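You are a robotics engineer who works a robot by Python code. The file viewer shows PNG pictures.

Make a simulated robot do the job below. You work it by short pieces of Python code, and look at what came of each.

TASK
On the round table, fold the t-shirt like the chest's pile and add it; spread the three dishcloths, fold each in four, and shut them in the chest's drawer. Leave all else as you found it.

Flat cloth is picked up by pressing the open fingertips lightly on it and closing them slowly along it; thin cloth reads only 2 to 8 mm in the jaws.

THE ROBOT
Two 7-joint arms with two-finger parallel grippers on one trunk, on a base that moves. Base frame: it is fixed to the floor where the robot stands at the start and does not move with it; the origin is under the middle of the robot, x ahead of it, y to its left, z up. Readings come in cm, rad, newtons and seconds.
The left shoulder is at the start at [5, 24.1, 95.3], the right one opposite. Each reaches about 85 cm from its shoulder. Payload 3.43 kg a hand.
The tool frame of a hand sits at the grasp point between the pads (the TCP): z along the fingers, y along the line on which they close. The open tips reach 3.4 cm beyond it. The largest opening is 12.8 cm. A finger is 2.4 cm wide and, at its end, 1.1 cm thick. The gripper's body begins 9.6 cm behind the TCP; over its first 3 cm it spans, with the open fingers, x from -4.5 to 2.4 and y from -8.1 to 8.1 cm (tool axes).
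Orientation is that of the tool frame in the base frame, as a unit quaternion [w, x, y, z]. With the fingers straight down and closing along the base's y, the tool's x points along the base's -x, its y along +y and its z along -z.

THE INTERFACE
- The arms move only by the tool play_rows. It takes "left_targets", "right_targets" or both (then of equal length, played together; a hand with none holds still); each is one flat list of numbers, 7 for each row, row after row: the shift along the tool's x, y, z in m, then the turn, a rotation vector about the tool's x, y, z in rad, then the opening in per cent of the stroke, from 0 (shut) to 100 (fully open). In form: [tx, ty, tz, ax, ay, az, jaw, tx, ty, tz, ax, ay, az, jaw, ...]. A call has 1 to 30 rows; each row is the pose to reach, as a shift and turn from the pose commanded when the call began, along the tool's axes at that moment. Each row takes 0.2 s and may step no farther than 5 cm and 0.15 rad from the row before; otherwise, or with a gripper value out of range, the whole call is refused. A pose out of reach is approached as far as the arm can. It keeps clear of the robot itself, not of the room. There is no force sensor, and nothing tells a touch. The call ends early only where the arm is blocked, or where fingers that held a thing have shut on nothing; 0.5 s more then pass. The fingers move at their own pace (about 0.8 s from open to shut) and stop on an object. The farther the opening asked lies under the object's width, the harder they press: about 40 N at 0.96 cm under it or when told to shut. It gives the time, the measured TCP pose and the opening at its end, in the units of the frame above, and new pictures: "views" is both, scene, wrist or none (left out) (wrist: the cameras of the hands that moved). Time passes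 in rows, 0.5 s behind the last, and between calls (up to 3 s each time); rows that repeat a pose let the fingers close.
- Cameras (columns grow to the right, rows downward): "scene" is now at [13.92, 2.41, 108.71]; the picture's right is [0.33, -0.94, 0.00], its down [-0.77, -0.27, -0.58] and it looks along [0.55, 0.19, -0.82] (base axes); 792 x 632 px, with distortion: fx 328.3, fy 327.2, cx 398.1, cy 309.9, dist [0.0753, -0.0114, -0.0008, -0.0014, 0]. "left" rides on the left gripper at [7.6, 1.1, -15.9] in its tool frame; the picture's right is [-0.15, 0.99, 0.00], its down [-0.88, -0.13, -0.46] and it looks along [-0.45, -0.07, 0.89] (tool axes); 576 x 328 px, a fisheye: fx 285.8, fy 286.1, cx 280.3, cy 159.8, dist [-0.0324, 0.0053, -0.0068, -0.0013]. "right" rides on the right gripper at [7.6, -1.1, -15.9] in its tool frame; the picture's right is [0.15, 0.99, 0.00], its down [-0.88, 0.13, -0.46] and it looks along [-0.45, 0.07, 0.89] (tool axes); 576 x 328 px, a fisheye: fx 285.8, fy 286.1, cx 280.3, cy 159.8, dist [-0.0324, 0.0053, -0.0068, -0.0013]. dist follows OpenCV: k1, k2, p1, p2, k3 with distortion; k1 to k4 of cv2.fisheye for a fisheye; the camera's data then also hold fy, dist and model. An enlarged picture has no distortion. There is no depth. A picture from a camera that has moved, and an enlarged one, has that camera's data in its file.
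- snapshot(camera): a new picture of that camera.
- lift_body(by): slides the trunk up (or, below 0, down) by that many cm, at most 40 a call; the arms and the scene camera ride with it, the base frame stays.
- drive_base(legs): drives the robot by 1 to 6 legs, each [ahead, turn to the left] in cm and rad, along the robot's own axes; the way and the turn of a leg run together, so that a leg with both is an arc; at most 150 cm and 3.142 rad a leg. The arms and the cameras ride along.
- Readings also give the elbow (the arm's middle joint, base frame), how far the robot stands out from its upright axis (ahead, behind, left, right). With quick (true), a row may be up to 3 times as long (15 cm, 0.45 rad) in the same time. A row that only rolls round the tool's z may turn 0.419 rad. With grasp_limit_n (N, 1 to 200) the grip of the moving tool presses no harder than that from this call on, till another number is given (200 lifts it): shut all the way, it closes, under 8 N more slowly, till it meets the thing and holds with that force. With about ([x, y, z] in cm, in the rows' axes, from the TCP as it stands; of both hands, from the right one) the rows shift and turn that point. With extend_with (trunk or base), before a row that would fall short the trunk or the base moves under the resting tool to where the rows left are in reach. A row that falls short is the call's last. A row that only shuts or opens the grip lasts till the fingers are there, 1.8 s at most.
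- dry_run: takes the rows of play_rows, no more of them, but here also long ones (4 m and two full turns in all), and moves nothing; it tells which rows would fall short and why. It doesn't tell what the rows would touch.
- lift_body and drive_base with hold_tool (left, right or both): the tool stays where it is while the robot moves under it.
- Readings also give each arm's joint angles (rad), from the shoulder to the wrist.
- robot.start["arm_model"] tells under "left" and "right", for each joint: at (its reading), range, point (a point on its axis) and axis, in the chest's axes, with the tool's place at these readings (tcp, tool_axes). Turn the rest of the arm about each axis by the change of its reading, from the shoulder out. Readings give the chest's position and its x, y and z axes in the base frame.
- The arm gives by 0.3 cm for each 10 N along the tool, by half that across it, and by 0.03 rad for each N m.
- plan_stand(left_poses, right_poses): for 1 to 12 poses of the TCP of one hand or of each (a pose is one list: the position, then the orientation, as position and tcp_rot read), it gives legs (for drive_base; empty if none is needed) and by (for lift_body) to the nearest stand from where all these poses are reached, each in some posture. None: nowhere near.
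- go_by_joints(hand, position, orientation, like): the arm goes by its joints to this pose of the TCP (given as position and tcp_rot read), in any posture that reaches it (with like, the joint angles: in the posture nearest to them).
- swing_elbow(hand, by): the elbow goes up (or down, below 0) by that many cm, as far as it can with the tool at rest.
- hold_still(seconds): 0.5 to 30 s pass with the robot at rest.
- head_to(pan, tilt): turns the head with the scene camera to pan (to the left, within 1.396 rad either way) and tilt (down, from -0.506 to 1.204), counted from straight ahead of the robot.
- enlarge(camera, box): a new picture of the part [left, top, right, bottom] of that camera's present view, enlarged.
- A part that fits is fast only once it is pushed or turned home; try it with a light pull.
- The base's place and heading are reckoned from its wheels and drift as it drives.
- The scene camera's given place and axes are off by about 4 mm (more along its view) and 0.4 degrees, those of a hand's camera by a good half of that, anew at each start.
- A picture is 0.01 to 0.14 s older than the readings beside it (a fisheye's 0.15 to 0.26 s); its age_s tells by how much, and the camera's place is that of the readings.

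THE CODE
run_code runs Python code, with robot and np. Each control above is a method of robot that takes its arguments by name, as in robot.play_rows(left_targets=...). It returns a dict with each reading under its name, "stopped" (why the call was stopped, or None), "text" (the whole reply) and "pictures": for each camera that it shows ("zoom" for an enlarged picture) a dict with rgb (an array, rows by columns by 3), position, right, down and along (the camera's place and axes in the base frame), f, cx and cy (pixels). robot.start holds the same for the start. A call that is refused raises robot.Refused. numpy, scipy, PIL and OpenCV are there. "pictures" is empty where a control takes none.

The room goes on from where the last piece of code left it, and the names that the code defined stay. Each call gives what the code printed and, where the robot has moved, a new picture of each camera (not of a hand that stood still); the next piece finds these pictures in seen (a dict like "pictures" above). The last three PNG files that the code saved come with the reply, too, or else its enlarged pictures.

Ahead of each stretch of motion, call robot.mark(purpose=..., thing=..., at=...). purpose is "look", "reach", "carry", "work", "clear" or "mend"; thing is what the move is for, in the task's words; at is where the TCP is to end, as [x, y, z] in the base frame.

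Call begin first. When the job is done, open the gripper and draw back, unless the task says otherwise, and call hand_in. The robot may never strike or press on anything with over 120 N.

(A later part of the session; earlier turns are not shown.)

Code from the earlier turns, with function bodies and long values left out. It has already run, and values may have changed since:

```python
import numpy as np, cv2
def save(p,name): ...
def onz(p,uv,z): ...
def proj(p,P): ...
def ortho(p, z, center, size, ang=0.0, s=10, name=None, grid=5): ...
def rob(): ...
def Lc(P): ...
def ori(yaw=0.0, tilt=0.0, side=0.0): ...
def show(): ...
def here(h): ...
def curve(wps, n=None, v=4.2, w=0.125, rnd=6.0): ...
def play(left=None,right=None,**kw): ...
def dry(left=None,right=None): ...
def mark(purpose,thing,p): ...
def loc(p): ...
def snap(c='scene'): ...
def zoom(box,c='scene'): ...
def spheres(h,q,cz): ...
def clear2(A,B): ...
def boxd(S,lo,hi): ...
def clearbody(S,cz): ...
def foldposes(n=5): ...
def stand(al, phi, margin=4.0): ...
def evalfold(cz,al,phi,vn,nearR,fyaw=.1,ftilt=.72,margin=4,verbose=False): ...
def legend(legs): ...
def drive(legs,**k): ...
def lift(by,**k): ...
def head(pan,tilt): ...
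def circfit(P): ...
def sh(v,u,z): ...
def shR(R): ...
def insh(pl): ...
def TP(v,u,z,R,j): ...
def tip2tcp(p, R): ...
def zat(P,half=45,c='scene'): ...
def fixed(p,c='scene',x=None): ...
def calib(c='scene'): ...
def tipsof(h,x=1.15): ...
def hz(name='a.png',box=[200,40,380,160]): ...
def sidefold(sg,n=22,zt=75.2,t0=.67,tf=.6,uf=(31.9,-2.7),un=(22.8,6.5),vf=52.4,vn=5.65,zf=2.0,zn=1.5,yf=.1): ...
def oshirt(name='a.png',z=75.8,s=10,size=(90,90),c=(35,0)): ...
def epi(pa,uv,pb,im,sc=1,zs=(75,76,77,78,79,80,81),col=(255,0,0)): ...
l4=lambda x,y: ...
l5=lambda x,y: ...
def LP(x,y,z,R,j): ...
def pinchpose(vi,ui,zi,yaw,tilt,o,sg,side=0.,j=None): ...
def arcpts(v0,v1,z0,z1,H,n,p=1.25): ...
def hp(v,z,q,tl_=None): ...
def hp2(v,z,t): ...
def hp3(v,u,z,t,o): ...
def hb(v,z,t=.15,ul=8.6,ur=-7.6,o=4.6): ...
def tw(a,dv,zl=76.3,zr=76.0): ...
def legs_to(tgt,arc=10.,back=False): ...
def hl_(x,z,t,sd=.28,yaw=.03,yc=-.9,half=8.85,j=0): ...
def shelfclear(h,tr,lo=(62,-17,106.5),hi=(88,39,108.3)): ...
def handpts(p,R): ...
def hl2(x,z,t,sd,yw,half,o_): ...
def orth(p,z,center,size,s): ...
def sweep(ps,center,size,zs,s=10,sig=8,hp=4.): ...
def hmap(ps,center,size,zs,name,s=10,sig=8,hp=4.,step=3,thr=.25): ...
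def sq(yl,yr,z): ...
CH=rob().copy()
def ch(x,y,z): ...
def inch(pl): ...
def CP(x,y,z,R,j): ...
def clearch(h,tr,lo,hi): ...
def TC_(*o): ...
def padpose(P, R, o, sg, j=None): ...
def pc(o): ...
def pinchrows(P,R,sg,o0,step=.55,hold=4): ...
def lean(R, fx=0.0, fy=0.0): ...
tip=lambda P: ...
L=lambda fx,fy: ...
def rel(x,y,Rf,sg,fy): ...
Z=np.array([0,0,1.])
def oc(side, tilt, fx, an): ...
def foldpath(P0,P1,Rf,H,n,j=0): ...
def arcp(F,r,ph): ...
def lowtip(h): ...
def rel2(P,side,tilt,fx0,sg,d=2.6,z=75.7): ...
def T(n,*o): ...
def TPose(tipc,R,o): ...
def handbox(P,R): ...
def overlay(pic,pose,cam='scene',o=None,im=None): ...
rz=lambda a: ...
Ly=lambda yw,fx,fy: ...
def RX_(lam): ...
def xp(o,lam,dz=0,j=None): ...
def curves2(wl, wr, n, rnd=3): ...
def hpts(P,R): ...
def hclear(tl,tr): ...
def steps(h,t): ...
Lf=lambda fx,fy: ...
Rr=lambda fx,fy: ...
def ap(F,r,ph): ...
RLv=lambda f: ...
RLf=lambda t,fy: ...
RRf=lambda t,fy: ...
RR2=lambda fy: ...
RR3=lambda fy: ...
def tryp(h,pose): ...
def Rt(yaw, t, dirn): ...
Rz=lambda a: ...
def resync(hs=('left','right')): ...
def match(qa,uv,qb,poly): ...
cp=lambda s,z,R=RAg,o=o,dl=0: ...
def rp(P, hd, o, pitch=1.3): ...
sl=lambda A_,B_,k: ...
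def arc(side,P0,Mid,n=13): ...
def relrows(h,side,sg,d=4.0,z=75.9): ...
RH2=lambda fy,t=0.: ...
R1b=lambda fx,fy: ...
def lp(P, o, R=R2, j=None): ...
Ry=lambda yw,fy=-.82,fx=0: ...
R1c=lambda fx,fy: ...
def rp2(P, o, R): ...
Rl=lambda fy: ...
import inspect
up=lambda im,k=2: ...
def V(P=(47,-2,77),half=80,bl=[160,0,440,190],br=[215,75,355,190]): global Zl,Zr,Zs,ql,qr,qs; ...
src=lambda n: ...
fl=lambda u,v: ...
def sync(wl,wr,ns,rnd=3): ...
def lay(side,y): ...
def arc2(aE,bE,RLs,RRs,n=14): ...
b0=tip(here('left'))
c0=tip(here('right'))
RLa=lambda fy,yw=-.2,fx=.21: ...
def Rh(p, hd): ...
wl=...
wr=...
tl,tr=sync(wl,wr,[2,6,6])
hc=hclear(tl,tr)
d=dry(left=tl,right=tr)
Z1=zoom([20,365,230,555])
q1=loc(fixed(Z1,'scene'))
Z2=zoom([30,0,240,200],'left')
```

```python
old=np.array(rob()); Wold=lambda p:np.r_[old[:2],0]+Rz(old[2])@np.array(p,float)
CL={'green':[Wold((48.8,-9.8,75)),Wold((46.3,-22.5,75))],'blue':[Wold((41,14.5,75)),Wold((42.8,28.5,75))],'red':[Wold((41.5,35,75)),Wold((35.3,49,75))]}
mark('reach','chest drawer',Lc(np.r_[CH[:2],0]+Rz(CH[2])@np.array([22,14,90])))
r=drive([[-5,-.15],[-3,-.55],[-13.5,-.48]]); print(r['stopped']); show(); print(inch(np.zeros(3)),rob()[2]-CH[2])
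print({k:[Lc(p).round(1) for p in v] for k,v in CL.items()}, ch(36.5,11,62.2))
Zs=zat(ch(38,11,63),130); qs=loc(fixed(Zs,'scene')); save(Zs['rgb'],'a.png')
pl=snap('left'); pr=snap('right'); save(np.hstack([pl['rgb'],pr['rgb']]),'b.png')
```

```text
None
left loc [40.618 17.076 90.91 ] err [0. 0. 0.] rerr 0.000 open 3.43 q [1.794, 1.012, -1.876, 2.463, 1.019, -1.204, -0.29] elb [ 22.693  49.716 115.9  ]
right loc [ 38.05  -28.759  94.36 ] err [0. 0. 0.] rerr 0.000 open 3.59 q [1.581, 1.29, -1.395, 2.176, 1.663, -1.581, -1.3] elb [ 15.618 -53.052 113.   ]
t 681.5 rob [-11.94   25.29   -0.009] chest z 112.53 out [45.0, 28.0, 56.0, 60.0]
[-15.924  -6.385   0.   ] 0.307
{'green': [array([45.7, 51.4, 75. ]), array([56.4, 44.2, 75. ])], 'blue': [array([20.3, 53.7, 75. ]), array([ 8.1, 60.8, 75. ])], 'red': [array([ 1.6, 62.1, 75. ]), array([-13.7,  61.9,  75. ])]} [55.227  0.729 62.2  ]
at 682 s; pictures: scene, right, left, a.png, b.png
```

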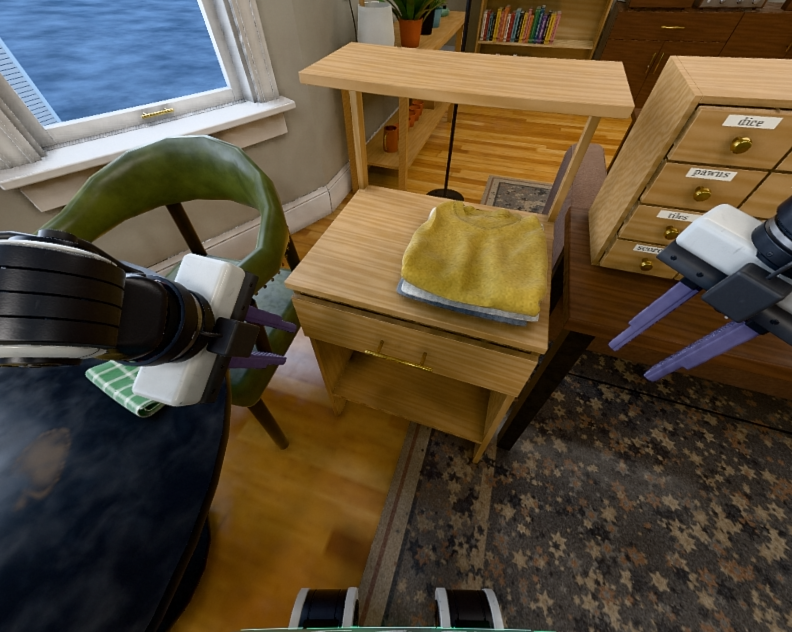

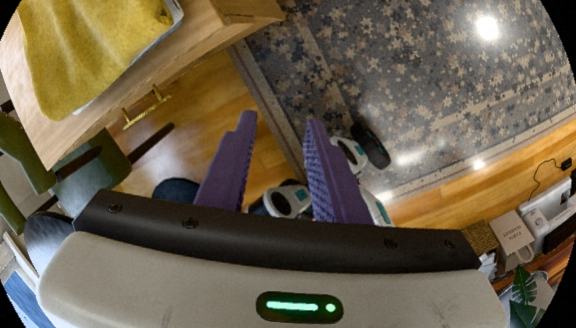

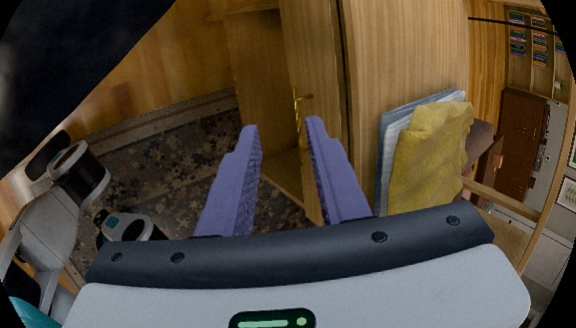

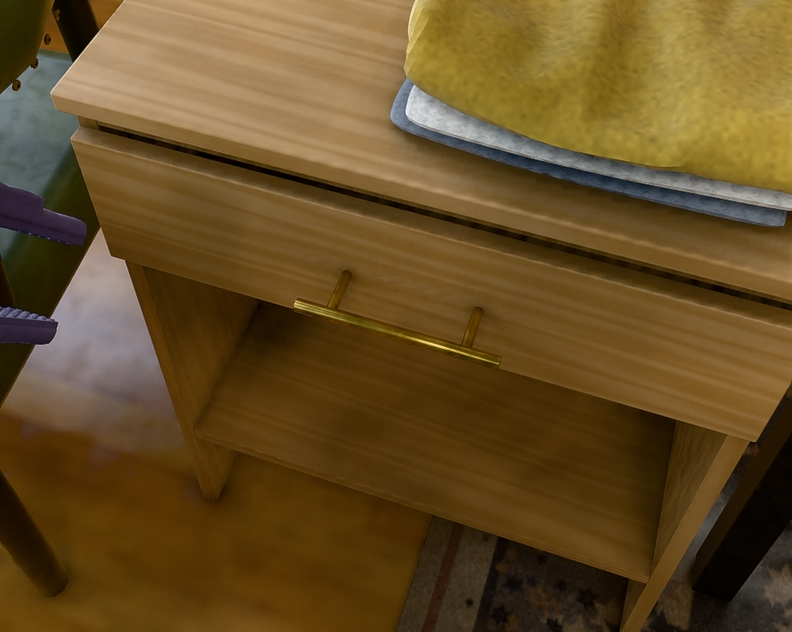

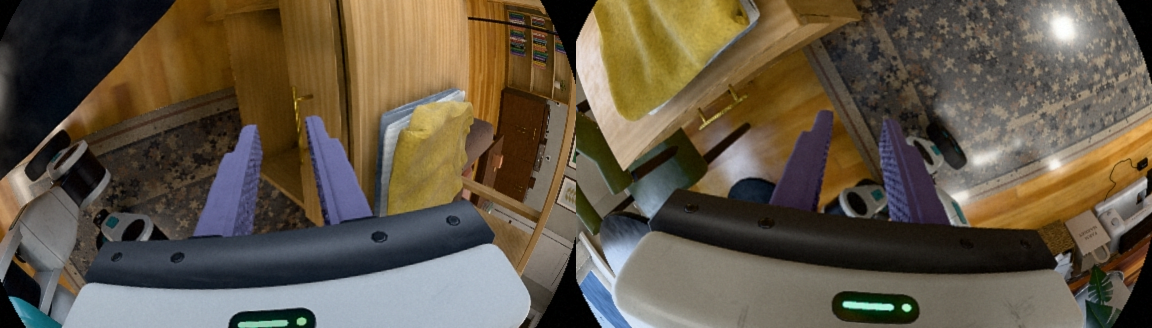

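```python
Zl=zoom([260,70,350,160],'left'); Zr=zoom([105,65,195,155],'right'); ql=loc(fixed(Zl,'left')); qr=loc(fixed(Zr,'right'))
Zs=zat(ch(37,11,62),55); qs=loc(fixed(Zs,'scene'))
save(np.hstack([Zl['rgb'],Zr['rgb']]),'a.png'); save(Zs['rgb'],'b.png')
Zw=zat(ch(38,11,66),170); qw=loc(fixed(Zw,'scene')); save(Zw['rgb'],'c.png')
```

```text
at 682 s; pictures: a.png, b.png, c.png
```

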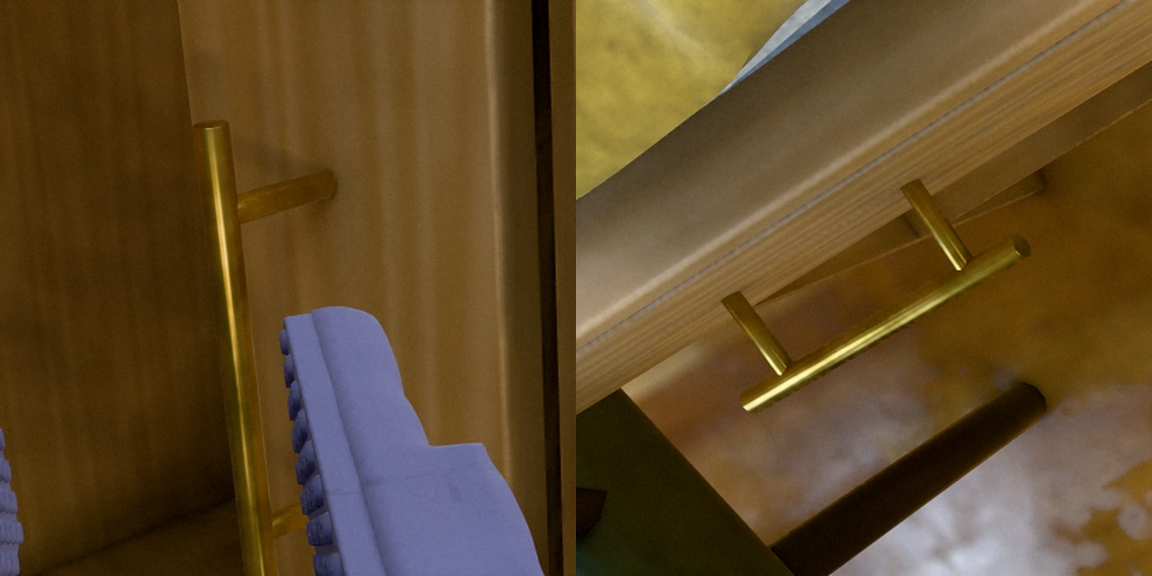

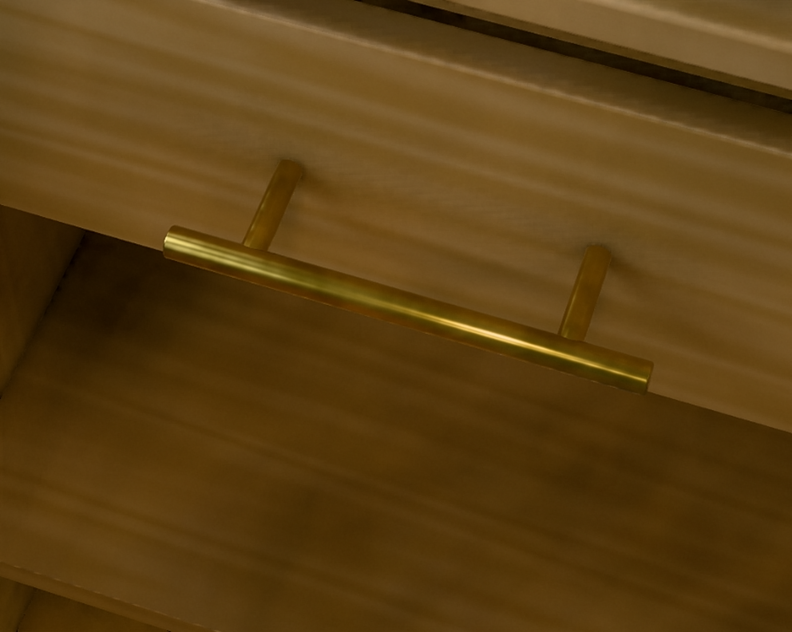

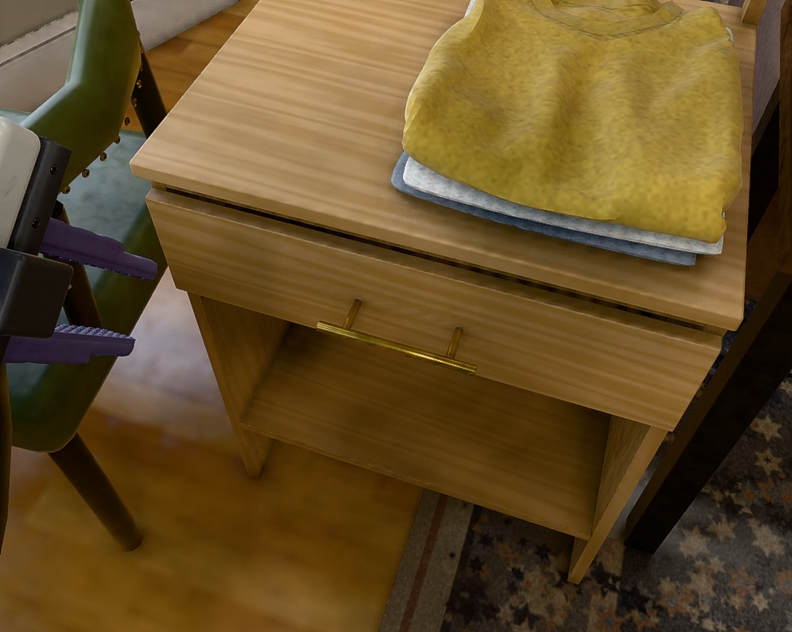

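```python
HLe=T('bar left',(qs,(168,243)),(ql,(210,124)),(qr,(745-576,403)))
HRe=T('bar right',(qs,(650,377)),(qr,(1021-576,245)))
P1_=T('post L foot',(qs,(291,168)),(ql,(329,183)),(qr,(732-576,297)))
P2_=T('post R foot',(qs,(598,252)),(qr,(911-576,184)))
TLc=onz(qw,(131,165),75.05); TRc=onz(qw,(744,316),75.05); print(TLc,TRc)
hd=np.arctan2(*(TLc-TRc)[1::-1])-np.pi/2; print('heading from top edge',hd,'from bar',np.arctan2(*(HLe-HRe)[1::-1])-np.pi/2)
ex=np.array([np.cos(hd),np.sin(hd),0]); ey=np.array([-np.sin(hd),np.cos(hd),0]); Hc=(HLe+HRe)/2
D=lambda p:np.array([(p-Hc)@ex,(p-Hc)@ey,p[2]]).round(2)
print(Hc,[D(p) for p in (HLe,HRe,P1_,P2_,TLc,TRc)])
def onplane(q,uv,x):
    a=onz(q,uv,70.); b=onz(q,uv,50.); k=(x-(a-Hc)@ex)/((b-a)@ex); return a+(b-a)*k
xf=(D(P1_)[0]+D(P2_)[0])/2
print([D(onplane(qw,uv,xf)) for uv in [(146,198),(176,287),(722,349),(672,431)]])
print('table centre',D(Lc(np.r_[12.5,104,75])), inch(Hc))
```

```text
bar left [58.44  8.08 62.07] [0.18, 0.17, 0.08]
bar right [53.44 -7.13 61.95] [0.14, 0.14]
post L foot [61.35  4.21 62.03] [0.15, 0.26, 0.27]
post R foot [58.08 -5.74 61.83] [0.18, 0.18]
[67.551 25.593 75.05 ] [ 50.984 -27.232  75.05 ]
heading from top edge -0.3039097200846741 from bar -0.3175599781870162
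[55.937  0.474 62.013] [array([ 0.11,  8.  , 62.07]), array([-0.11, -8.  , 61.95]), array([ 4.05,  5.19, 62.03]), array([ 3.9 , -5.29, 61.83]), array([ 3.56, 27.44, 75.05]), array([  3.56, -27.92,  75.05])]
[array([ 3.97, 27.42, 70.12]), array([ 3.97, 27.56, 55.34]), array([  3.98, -27.92,  69.54]), array([  3.98, -27.82,  54.23])]
table centre [-54.21  65.22  75.  ] [37.255 10.971 62.013]
at 682 s; pictures: none, as the robot has not moved
```

```python
hd=-0.308; ex=np.array([np.cos(hd),np.sin(hd),0]); ey=np.array([-np.sin(hd),np.cos(hd),0])
def DP(x,y,z): return np.array([Hc[0],Hc[1],0])+ex*x+ey*y+Z*z
def bar(d,p,o,back=0):
    R=Rh(p,hd); return TPose(DP(-d,0,62.0)+R[:,2]*(1.6-back),R,o)
tl=curve([here('left'),bar(0,.85,3.4,back=14),bar(0,.95,3.4,back=4.6)],v=3.8,rnd=4)
print(len(tl),steps('left',tl)); d=dry(left=tl+[bar(0,.95,3.4)]+[bar(x,.95-.55*x/24,1) for x in np.linspace(3,24,8)])
if 'every row' in d['text']:
    mark('reach','chest drawer handle',tl[-1][0]); r=play(left=tl); show()
    Zl=zoom([200,40,380,220],'left'); ql=loc(fixed(Zl,'left')); im=overlay(Zl,bar(0,.95,3.4),'left')
    for P in (HLe,HRe,Hc,P1_,P2_): cv2.circle(im,tuple(int(v) for v in np.ravel(proj(ql,P))),3,(0,255,255),-1)
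    save(up(im),'a.png')
```

```text
10 (np.float64(3.65), 0.047)
every row is in reach
left loc [50.894  2.048 65.68 ] err [-0.083 -0.004 -0.043] rerr 0.003 open 3.43 q [1.035, 0.321, -2.035, 1.564, -0.175, -1.007, 0.326] elb [30.368 32.585 96.4  ]
right loc [ 38.04  -28.759  94.37 ] err [-0.03 -0.    0.01] rerr 0.002 open 3.59 q [1.583, 1.29, -1.395, 2.176, 1.665, -1.583, -1.299] elb [ 15.638 -53.051 113.   ]
t 683.9 rob [-11.96   25.29   -0.009] chest z 112.47 out [55.0, 28.0, 39.0, 60.0]
at 684 s; pictures: scene, left, a.png
```

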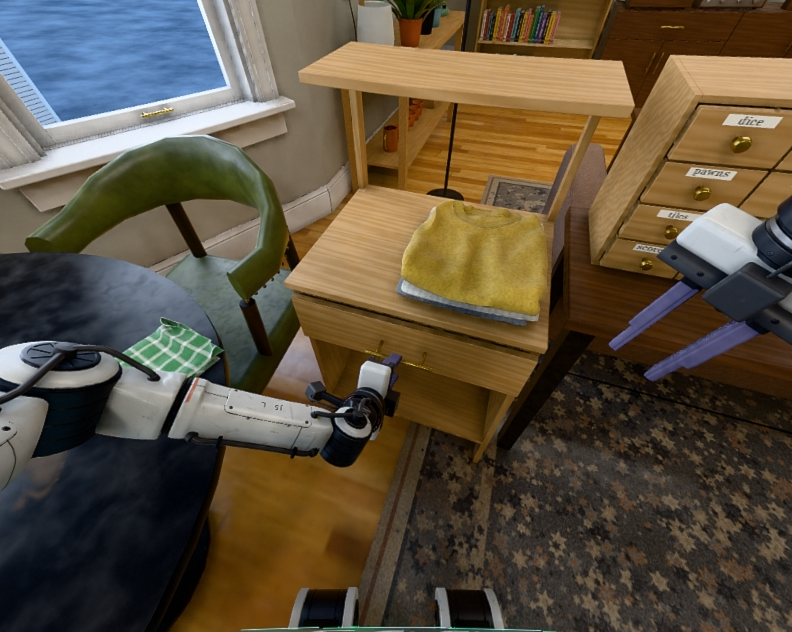

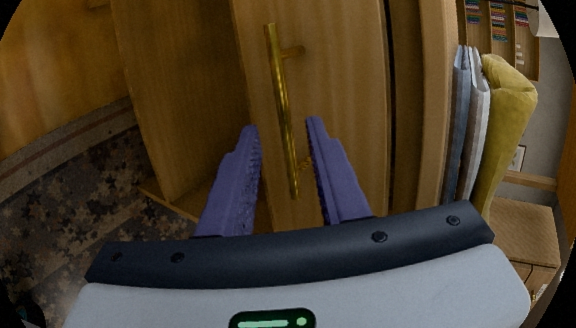

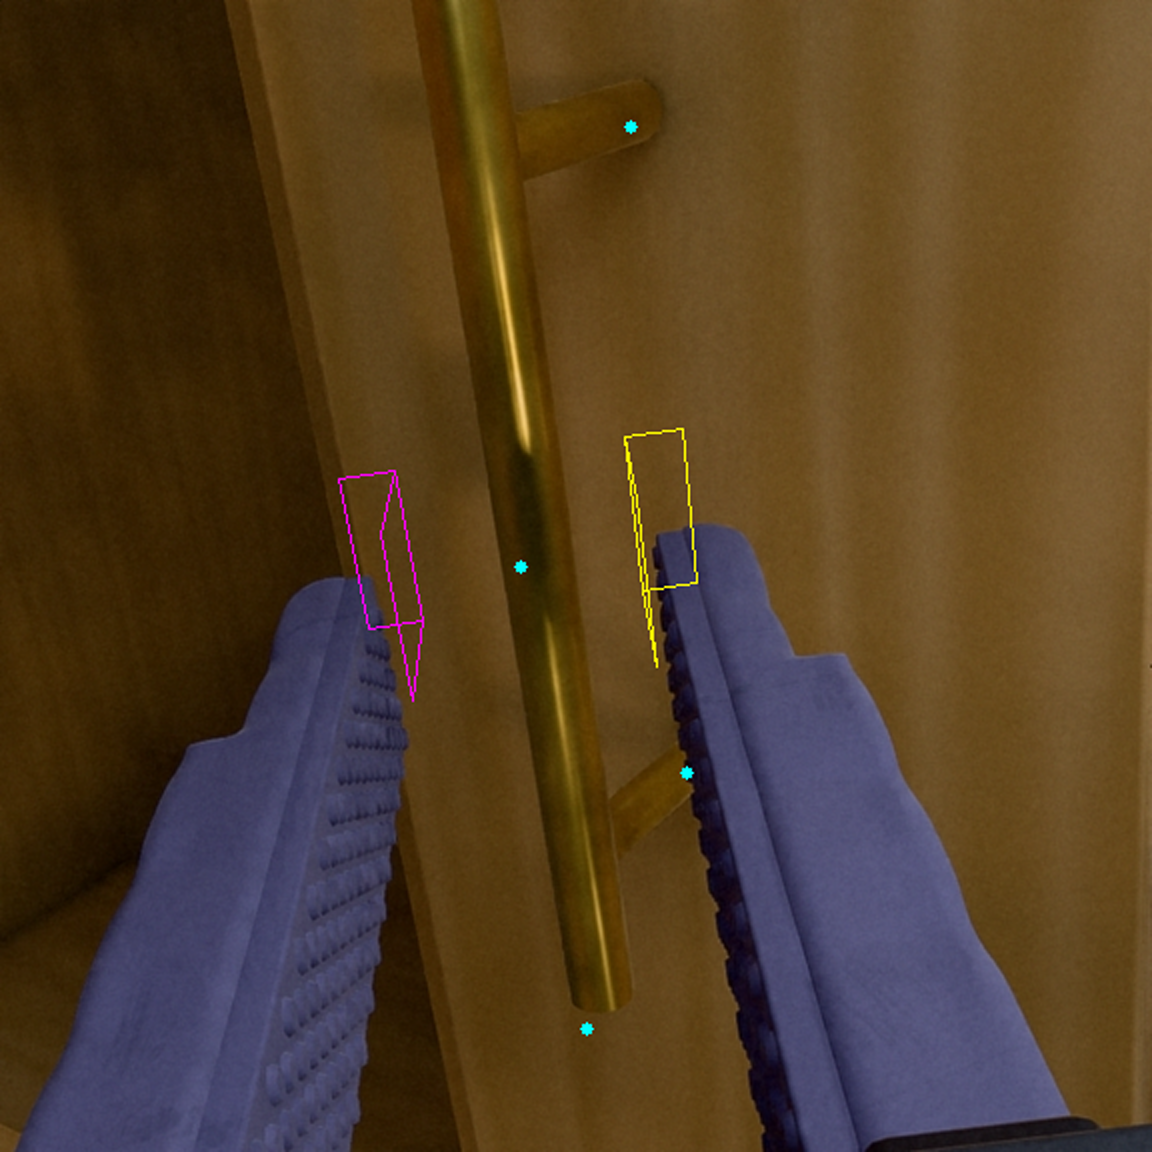

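```python
Hc=Hc+ex*.13
def bar(d,p,o,back=0):
    R=Rh(p,hd); return TPose(DP(-d,0,62.18)+R[:,2]*(1.7-back),R,o)
g=bar(0,.95,0)
tl=[bar(0,.95,3.2,back=2.6),bar(0,.95,3.0,back=.8),bar(0,.95,2.4),g,g,g]
mark('reach','chest drawer handle',g[0]); r=play(left=tl); show()
Zl=zoom([200,40,380,220],'left'); save(up(Zl['rgb']),'a.png')
```

```text
left loc [54.685  0.842 63.09 ] err [-0.059 -0.012 -0.079] rerr 0.003 open 1.06 q [1.007, 0.22, -2.028, 1.312, -0.173, -0.86, 0.356] elb [30.406 29.495 95.4  ]
right loc [ 38.05  -28.749  94.36 ] err [-0.03 -0.    0.  ] rerr 0.000 open 3.59 q [1.581, 1.292, -1.396, 2.178, 1.663, -1.58, -1.3] elb [ 15.648 -53.041 113.   ]
t 685.9 rob [-11.97   25.28   -0.009] chest z 112.58 out [58.0, 28.0, 36.0, 60.0]
at 686 s; pictures: scene, left, a.png
```

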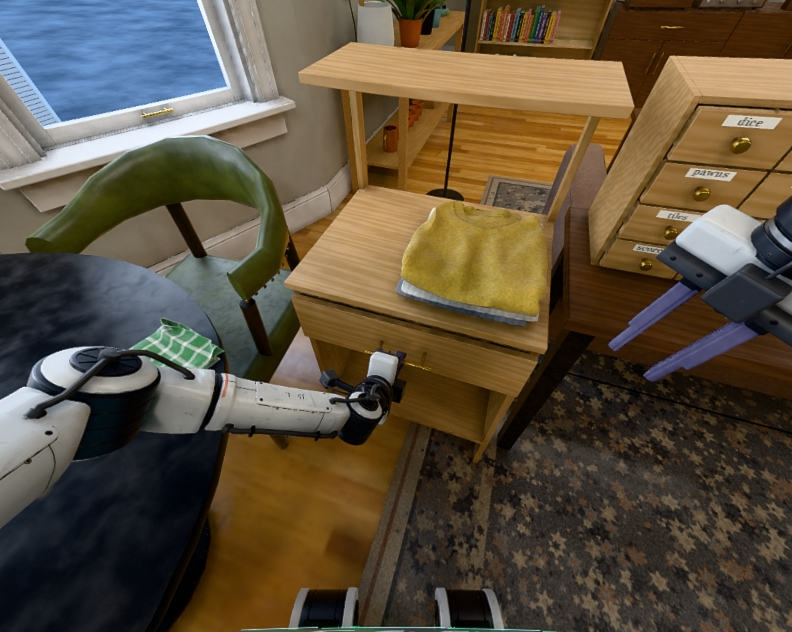

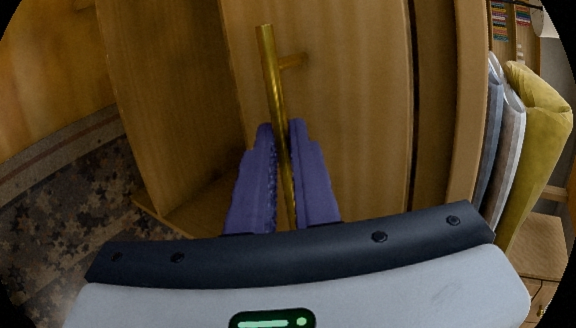

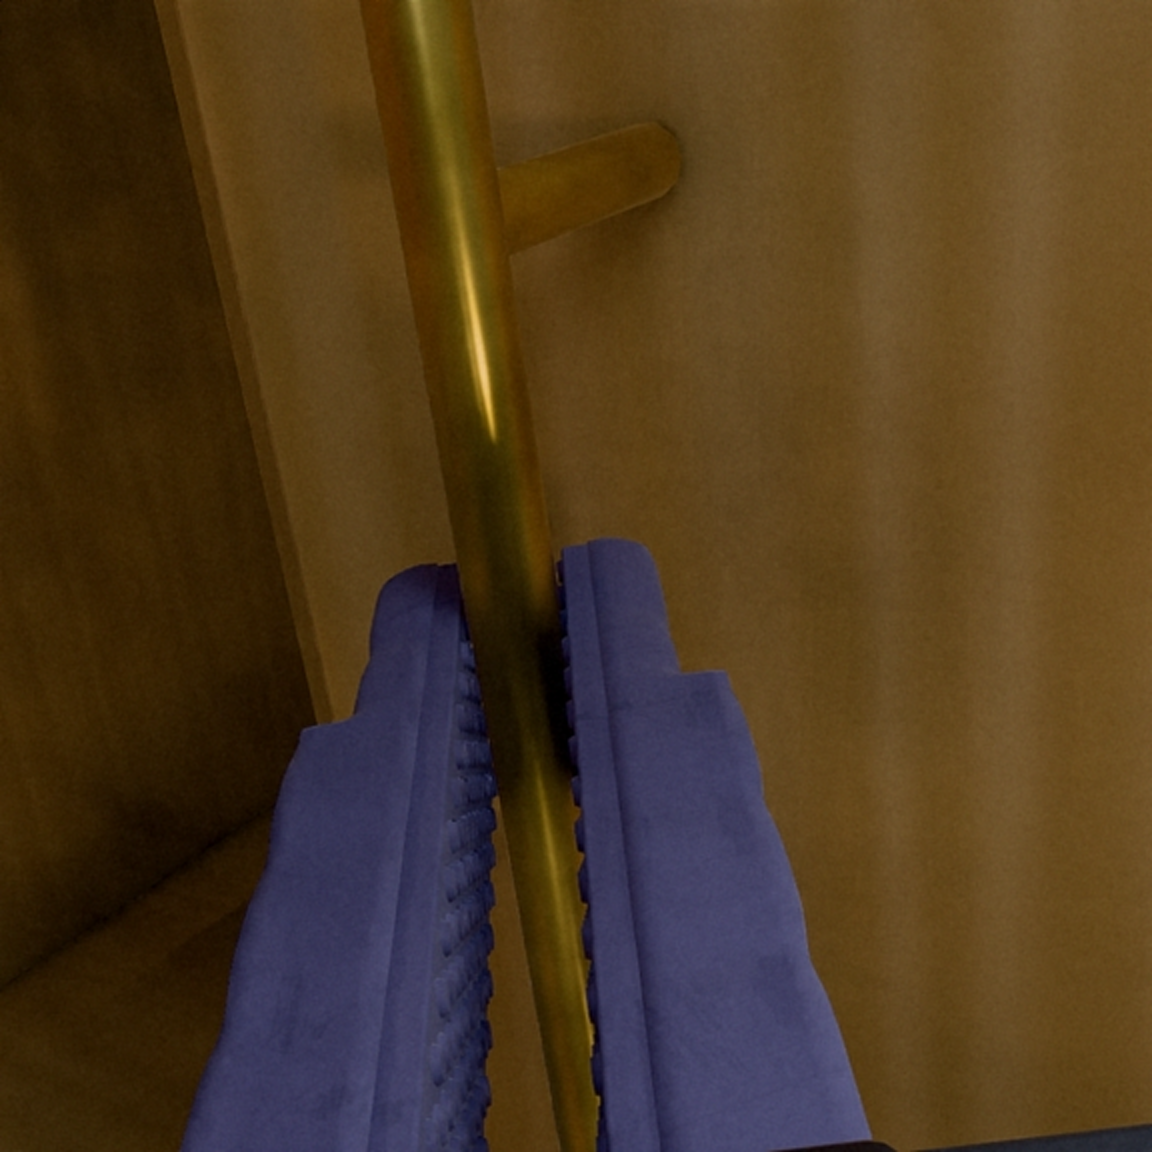

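```python
pp=lambda d:.95-.53*d/24
tl=[bar(x,pp(x),0) for x in (.5,1.5,3,5,7,9,11,13,15,16.5,17.5)]
d=dry(left=tl)
if 'every row' in d['text']:
    mark('work','chest drawer',tl[-1][0]); r=play(left=tl); print(r['stopped']); show()
    Zs=zat(DP(-5,0,62),170); save(Zs['rgb'],'a.png'); qs=loc(fixed(Zs,'scene'))
```

```text
every row is in reach
None
left loc [38.567  6.077 63.65 ] err [0.047 0.062 0.033] rerr 0.005 open 1.08 q [1.107, 0.422, -2.121, 1.895, 0.216, -1.122, 0.188] elb [30.451 35.585 98.6  ]
right loc [ 38.06  -28.759  94.38 ] err [-0.02 -0.    0.02] rerr 0.000 open 3.59 q [1.583, 1.29, -1.395, 2.176, 1.665, -1.581, -1.3] elb [ 15.648 -53.051 113.   ]
t 688.5 rob [-11.97   25.29   -0.009] chest z 112.51 out [44.0, 28.0, 42.0, 60.0]
at 688 s; pictures: scene, left, a.png
```

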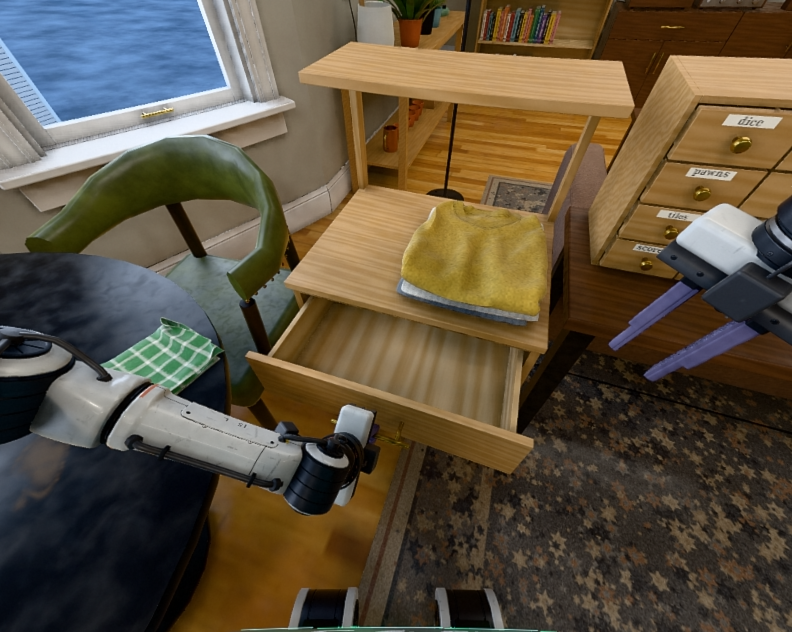

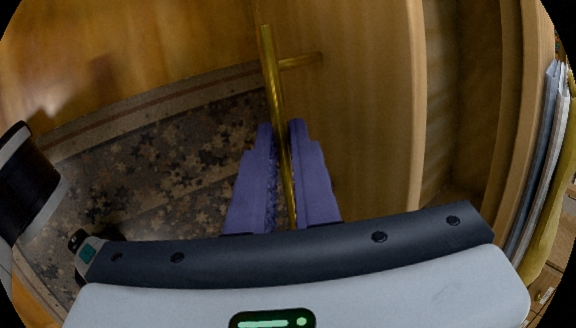

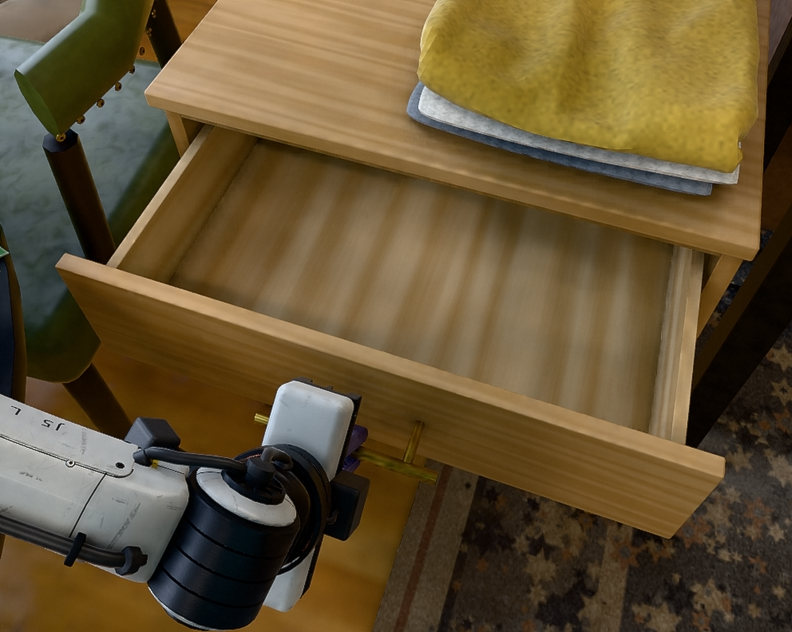

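```python
p=loc(fixed(snap(),'scene'))
print([D(onz(p,uv,75.0)) for uv in [(213,322),(227,365),(228,400),(222,440),(205,520)]], D(onz(p,(247,353),69.9)), D(onz(p,(533,441),69.9)))
Z1=zoom([170,320,300,424]); save(Z1['rgb'],'a.png')
```

```text
[array([-10.61,  34.73,  75.  ]), array([-18.05,  26.04,  75.  ]), array([-23.58,  21.65,  75.  ]), array([-29.21,  18.37,  75.  ]), array([-38.18,  13.75,  75.  ])] [-12.47  27.94  69.9 ] [-12.56 -27.52  69.9 ]
at 688 s; pictures: a.png
```

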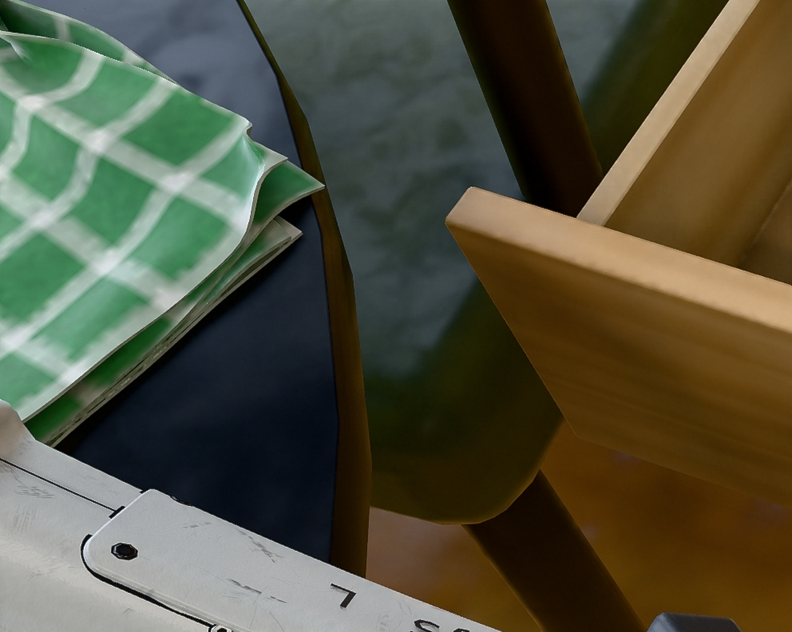

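```python
pr=snap('right'); q=loc(fixed(pr,'right')); print(proj(q,DP(-16,28,73)),proj(q,DP(-13,28,69.9)),proj(q,DP(-30,18,73)))
save(up(pr['rgb']),'b.png')
Zr=zoom([20,170,140,290],'right'); qr=loc(fixed(Zr,'right')); im=np.asarray(Zr['rgb']).astype(np.uint8).copy()
im=np.clip(im.astype(float)*1.6,0,255).astype(np.uint8); im=up(im)
for z,c in ((75,(255,255,0)),(72,(0,255,255)),(70,(255,0,255))):
    for x,y in [(-10.61,34.73),(-14.2,30.2),(-18.05,26.04),(-23.58,21.65),(-29.21,18.37)]:
        cv2.circle(im,tuple(int(v*2) for v in np.ravel(proj(qr,DP(x,y,z)))),3,c,-1)
cv2.circle(im,tuple(int(v*2) for v in np.ravel(proj(qr,DP(-13.5,27.7,69.9)))),4,(255,0,0),-1)
save(im,'a.png')
```

```text
[ 95.284 231.919] [ 94.703 215.733] [150.644 266.75 ]
at 688 s; pictures: b.png, a.png
```

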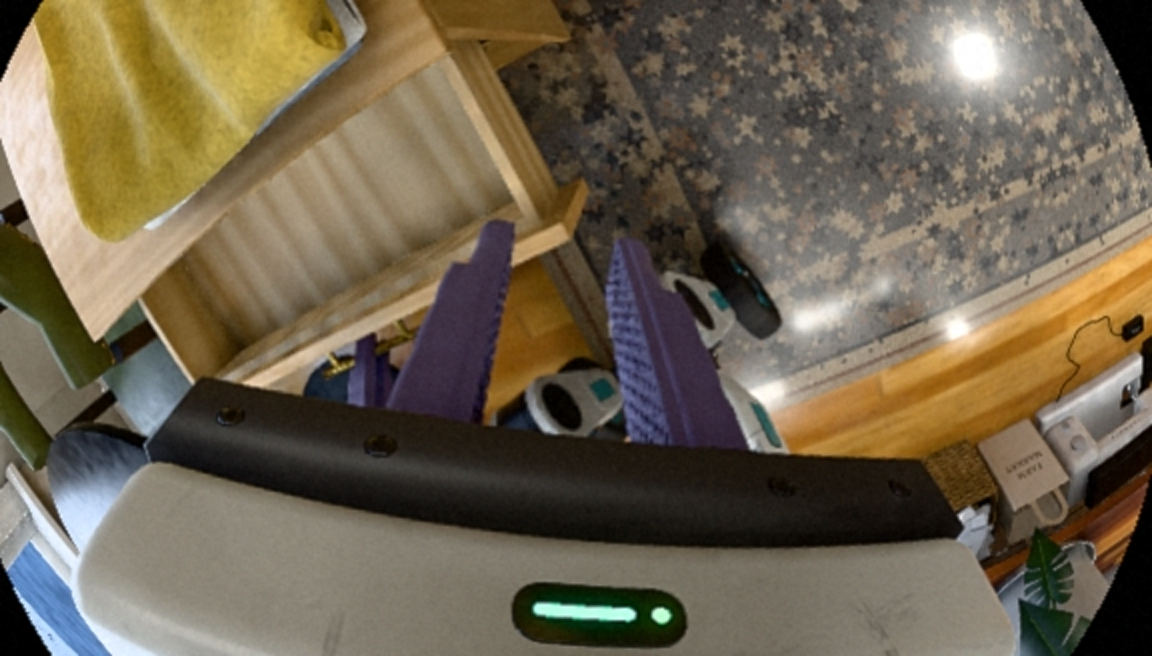

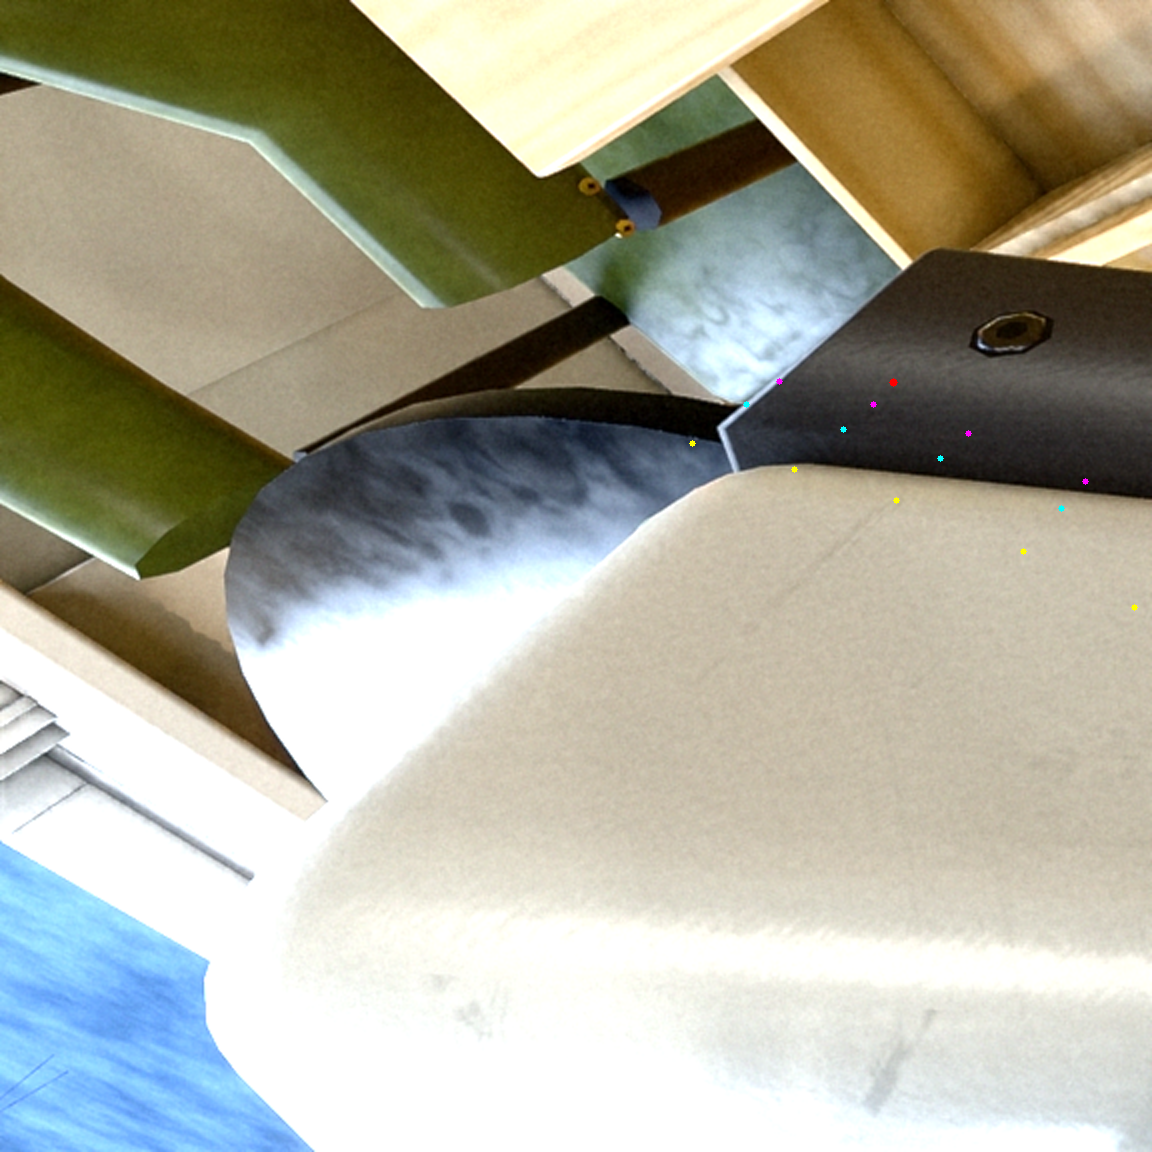

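```python
tl=[bar(x,pp(x),0) for x in (18.3,19.7,21.2,22.6,23.6,24)]
d=dry(left=tl)
if 'every row' in d['text']:
    mark('work','chest drawer',tl[-1][0]); r=play(left=tl); print(r['stopped']); show()
    Zs=zat(DP(-8,0,62),190); save(Zs['rgb'],'a.png'); qs=loc(fixed(Zs,'scene'))
    Zr=zoom([60,10,300,220],'right'); qr=loc(fixed(Zr,'right')); save(up(Zr['rgb']),'b.png')
```

```text
every row is in reach
None
left loc [32.679  7.994 63.83 ] err [0.149 0.074 0.098] rerr 0.005 open 1.06 q [1.101, 0.473, -2.135, 2.035, 0.325, -1.19, 0.157] elb [29.827 37.08  98.7  ]
right loc [ 38.05  -28.749  94.36 ] err [-0.02  0.01  0.  ] rerr 0.000 open 3.59 q [1.583, 1.29, -1.395, 2.176, 1.665, -1.581, -1.3] elb [ 15.638 -53.051 113.   ]
t 689.9 rob [-11.96   25.29   -0.009] chest z 112.5 out [44.0, 28.0, 44.0, 60.0]
at 690 s; pictures: scene, left, a.png, b.png
```

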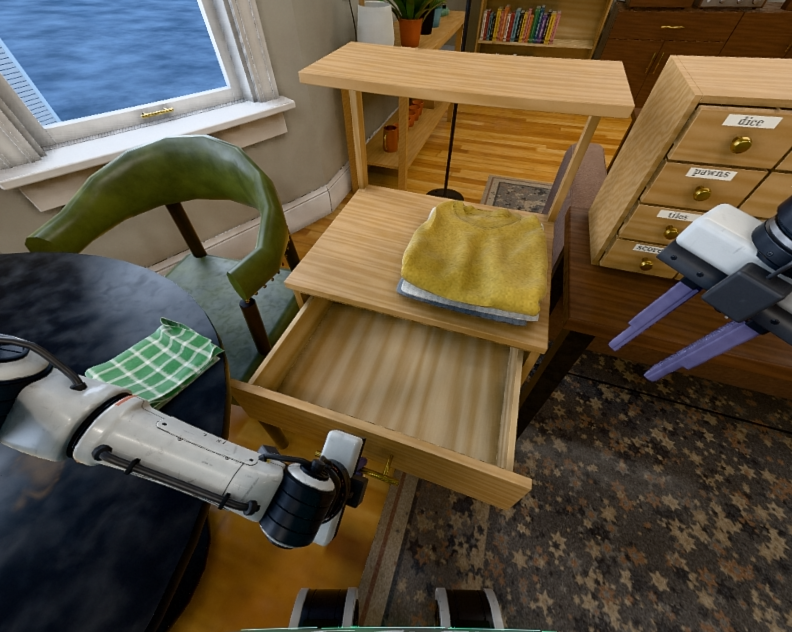

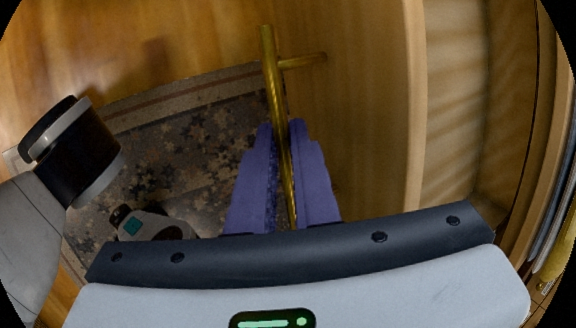

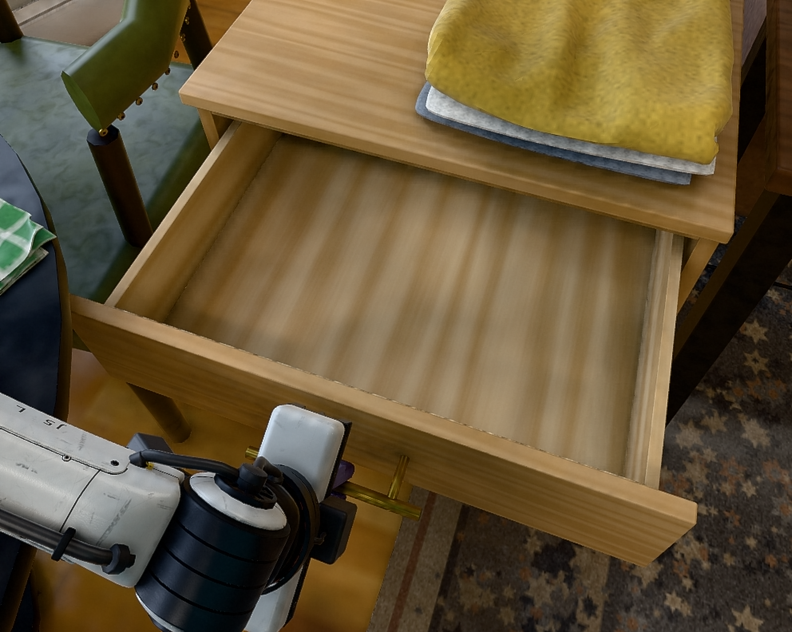

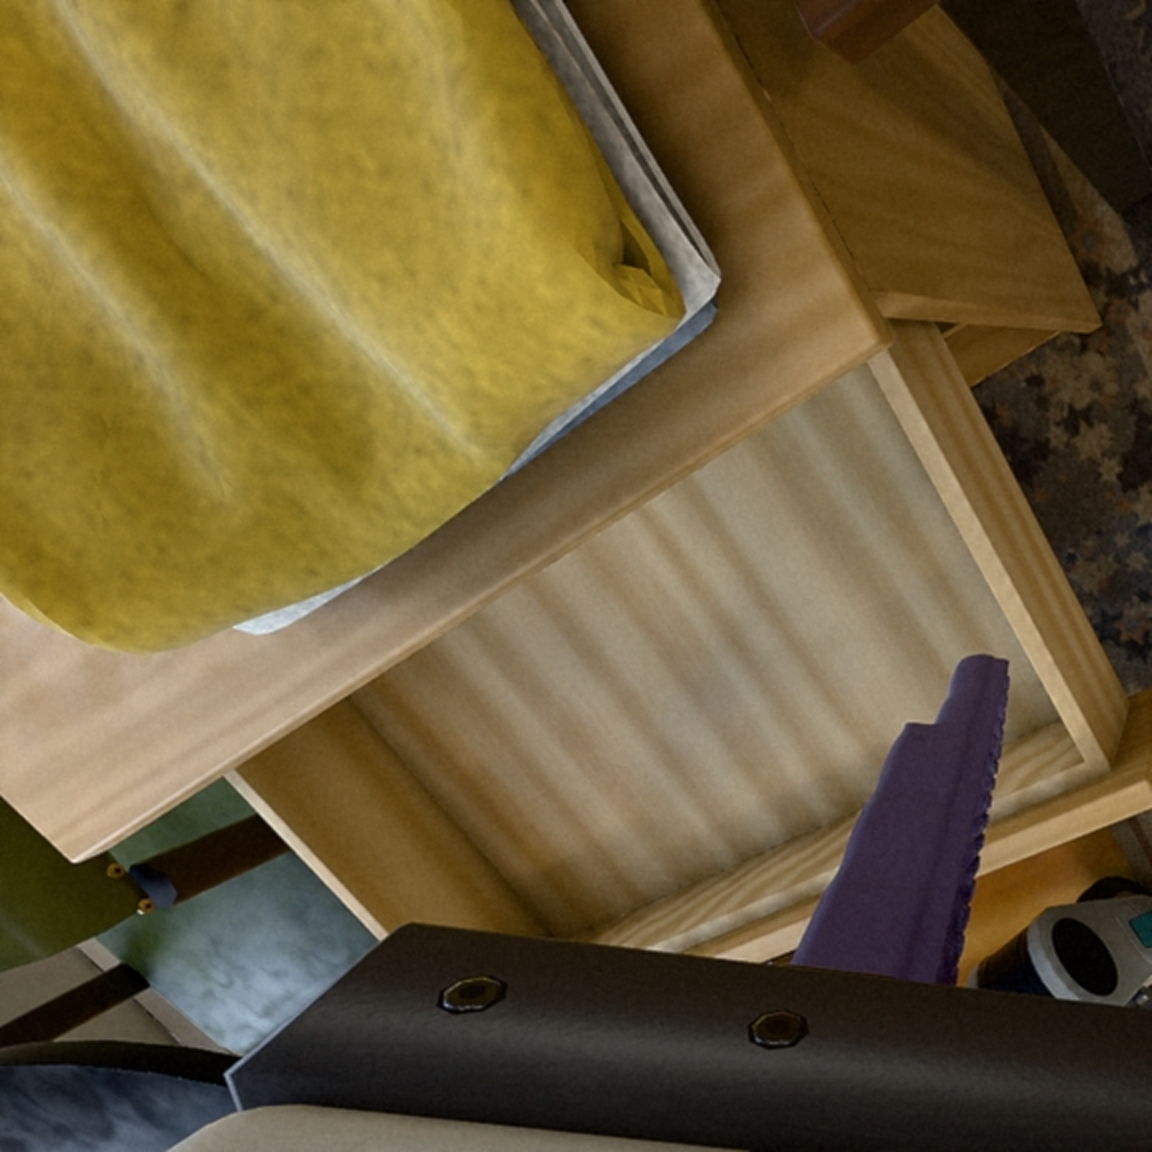

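```python
def yz(*obs):
    A=[];b=[]
    for q,uv in obs:
        p0=D(onz(q,uv,70.)).astype(float); p1=D(onz(q,uv,50.)).astype(float)
        dy,dz=p1[1]-p0[1],p1[2]-p0[2]; n=np.array([dz,-dy])/np.hypot(dy,dz); A.append(n); b.append(n@p0[1:])
    return np.linalg.lstsq(np.array(A),np.array(b),rcond=None)[0].round(2)
h2=lambda u,v:(u/2,v/2)
print('right top outer',yz((qs,(660,485)),(qs,(684,240)),(qr,h2(1110,770)),(qr,h2(890,348))))
print('left top outer',yz((qs,(104,303)),(qs,(231,121)),(qr,h2(378,940)),(qr,h2(222,772))))
print('left floor',yz((qs,(165,322)),(qs,(281,134)),(qr,h2(560,935)),(qr,h2(350,697))))
for z in (56,57,58): print(z,D(onz(qs,(625,475),z)),D(onz(qs,(165,322),z)),D(onz(qr,h2(700,890),z)),D(onz(qr,h2(1058,722),z)))
print([D(onz(qr,h2(*uv),z)) for uv,z in (((1085,760),68.3),((1150,783),69.9),((900,890),69.9),((880,880),69.9))], D(onz(qs,(696,503),69.9)))
Z1=zat(Lc(CL['green'][0])+[-2,-8,0],85); q1=loc(fixed(Z1,'scene')); save(Z1['rgb'],'a.png')
```

```text
right top outer [-25.59  66.74]
left top outer [26.54 65.82]
left floor [25.2  56.02]
56 [-13.12 -24.7   56.  ] [-12.84  25.18  56.  ] [-17.57  10.98  56.  ] [-17.28 -20.51  56.  ]
57 [-13.49 -24.53  57.  ] [-13.21  24.65  57.  ] [-17.29  10.05  57.  ] [-17.01 -20.84  57.  ]
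58 [-13.85 -24.35  58.  ] [-13.58  24.11  58.  ] [-17.02   9.13  58.  ] [-16.74 -21.18  58.  ]
[array([-16.34, -24.94,  68.3 ]), array([-18.22, -27.8 ,  69.9 ]), array([-18.37, -12.68,  69.9 ]), array([-17.39, -12.  ,  69.9 ])] [-18.53 -27.49  69.9 ]
at 690 s; pictures: a.png
```

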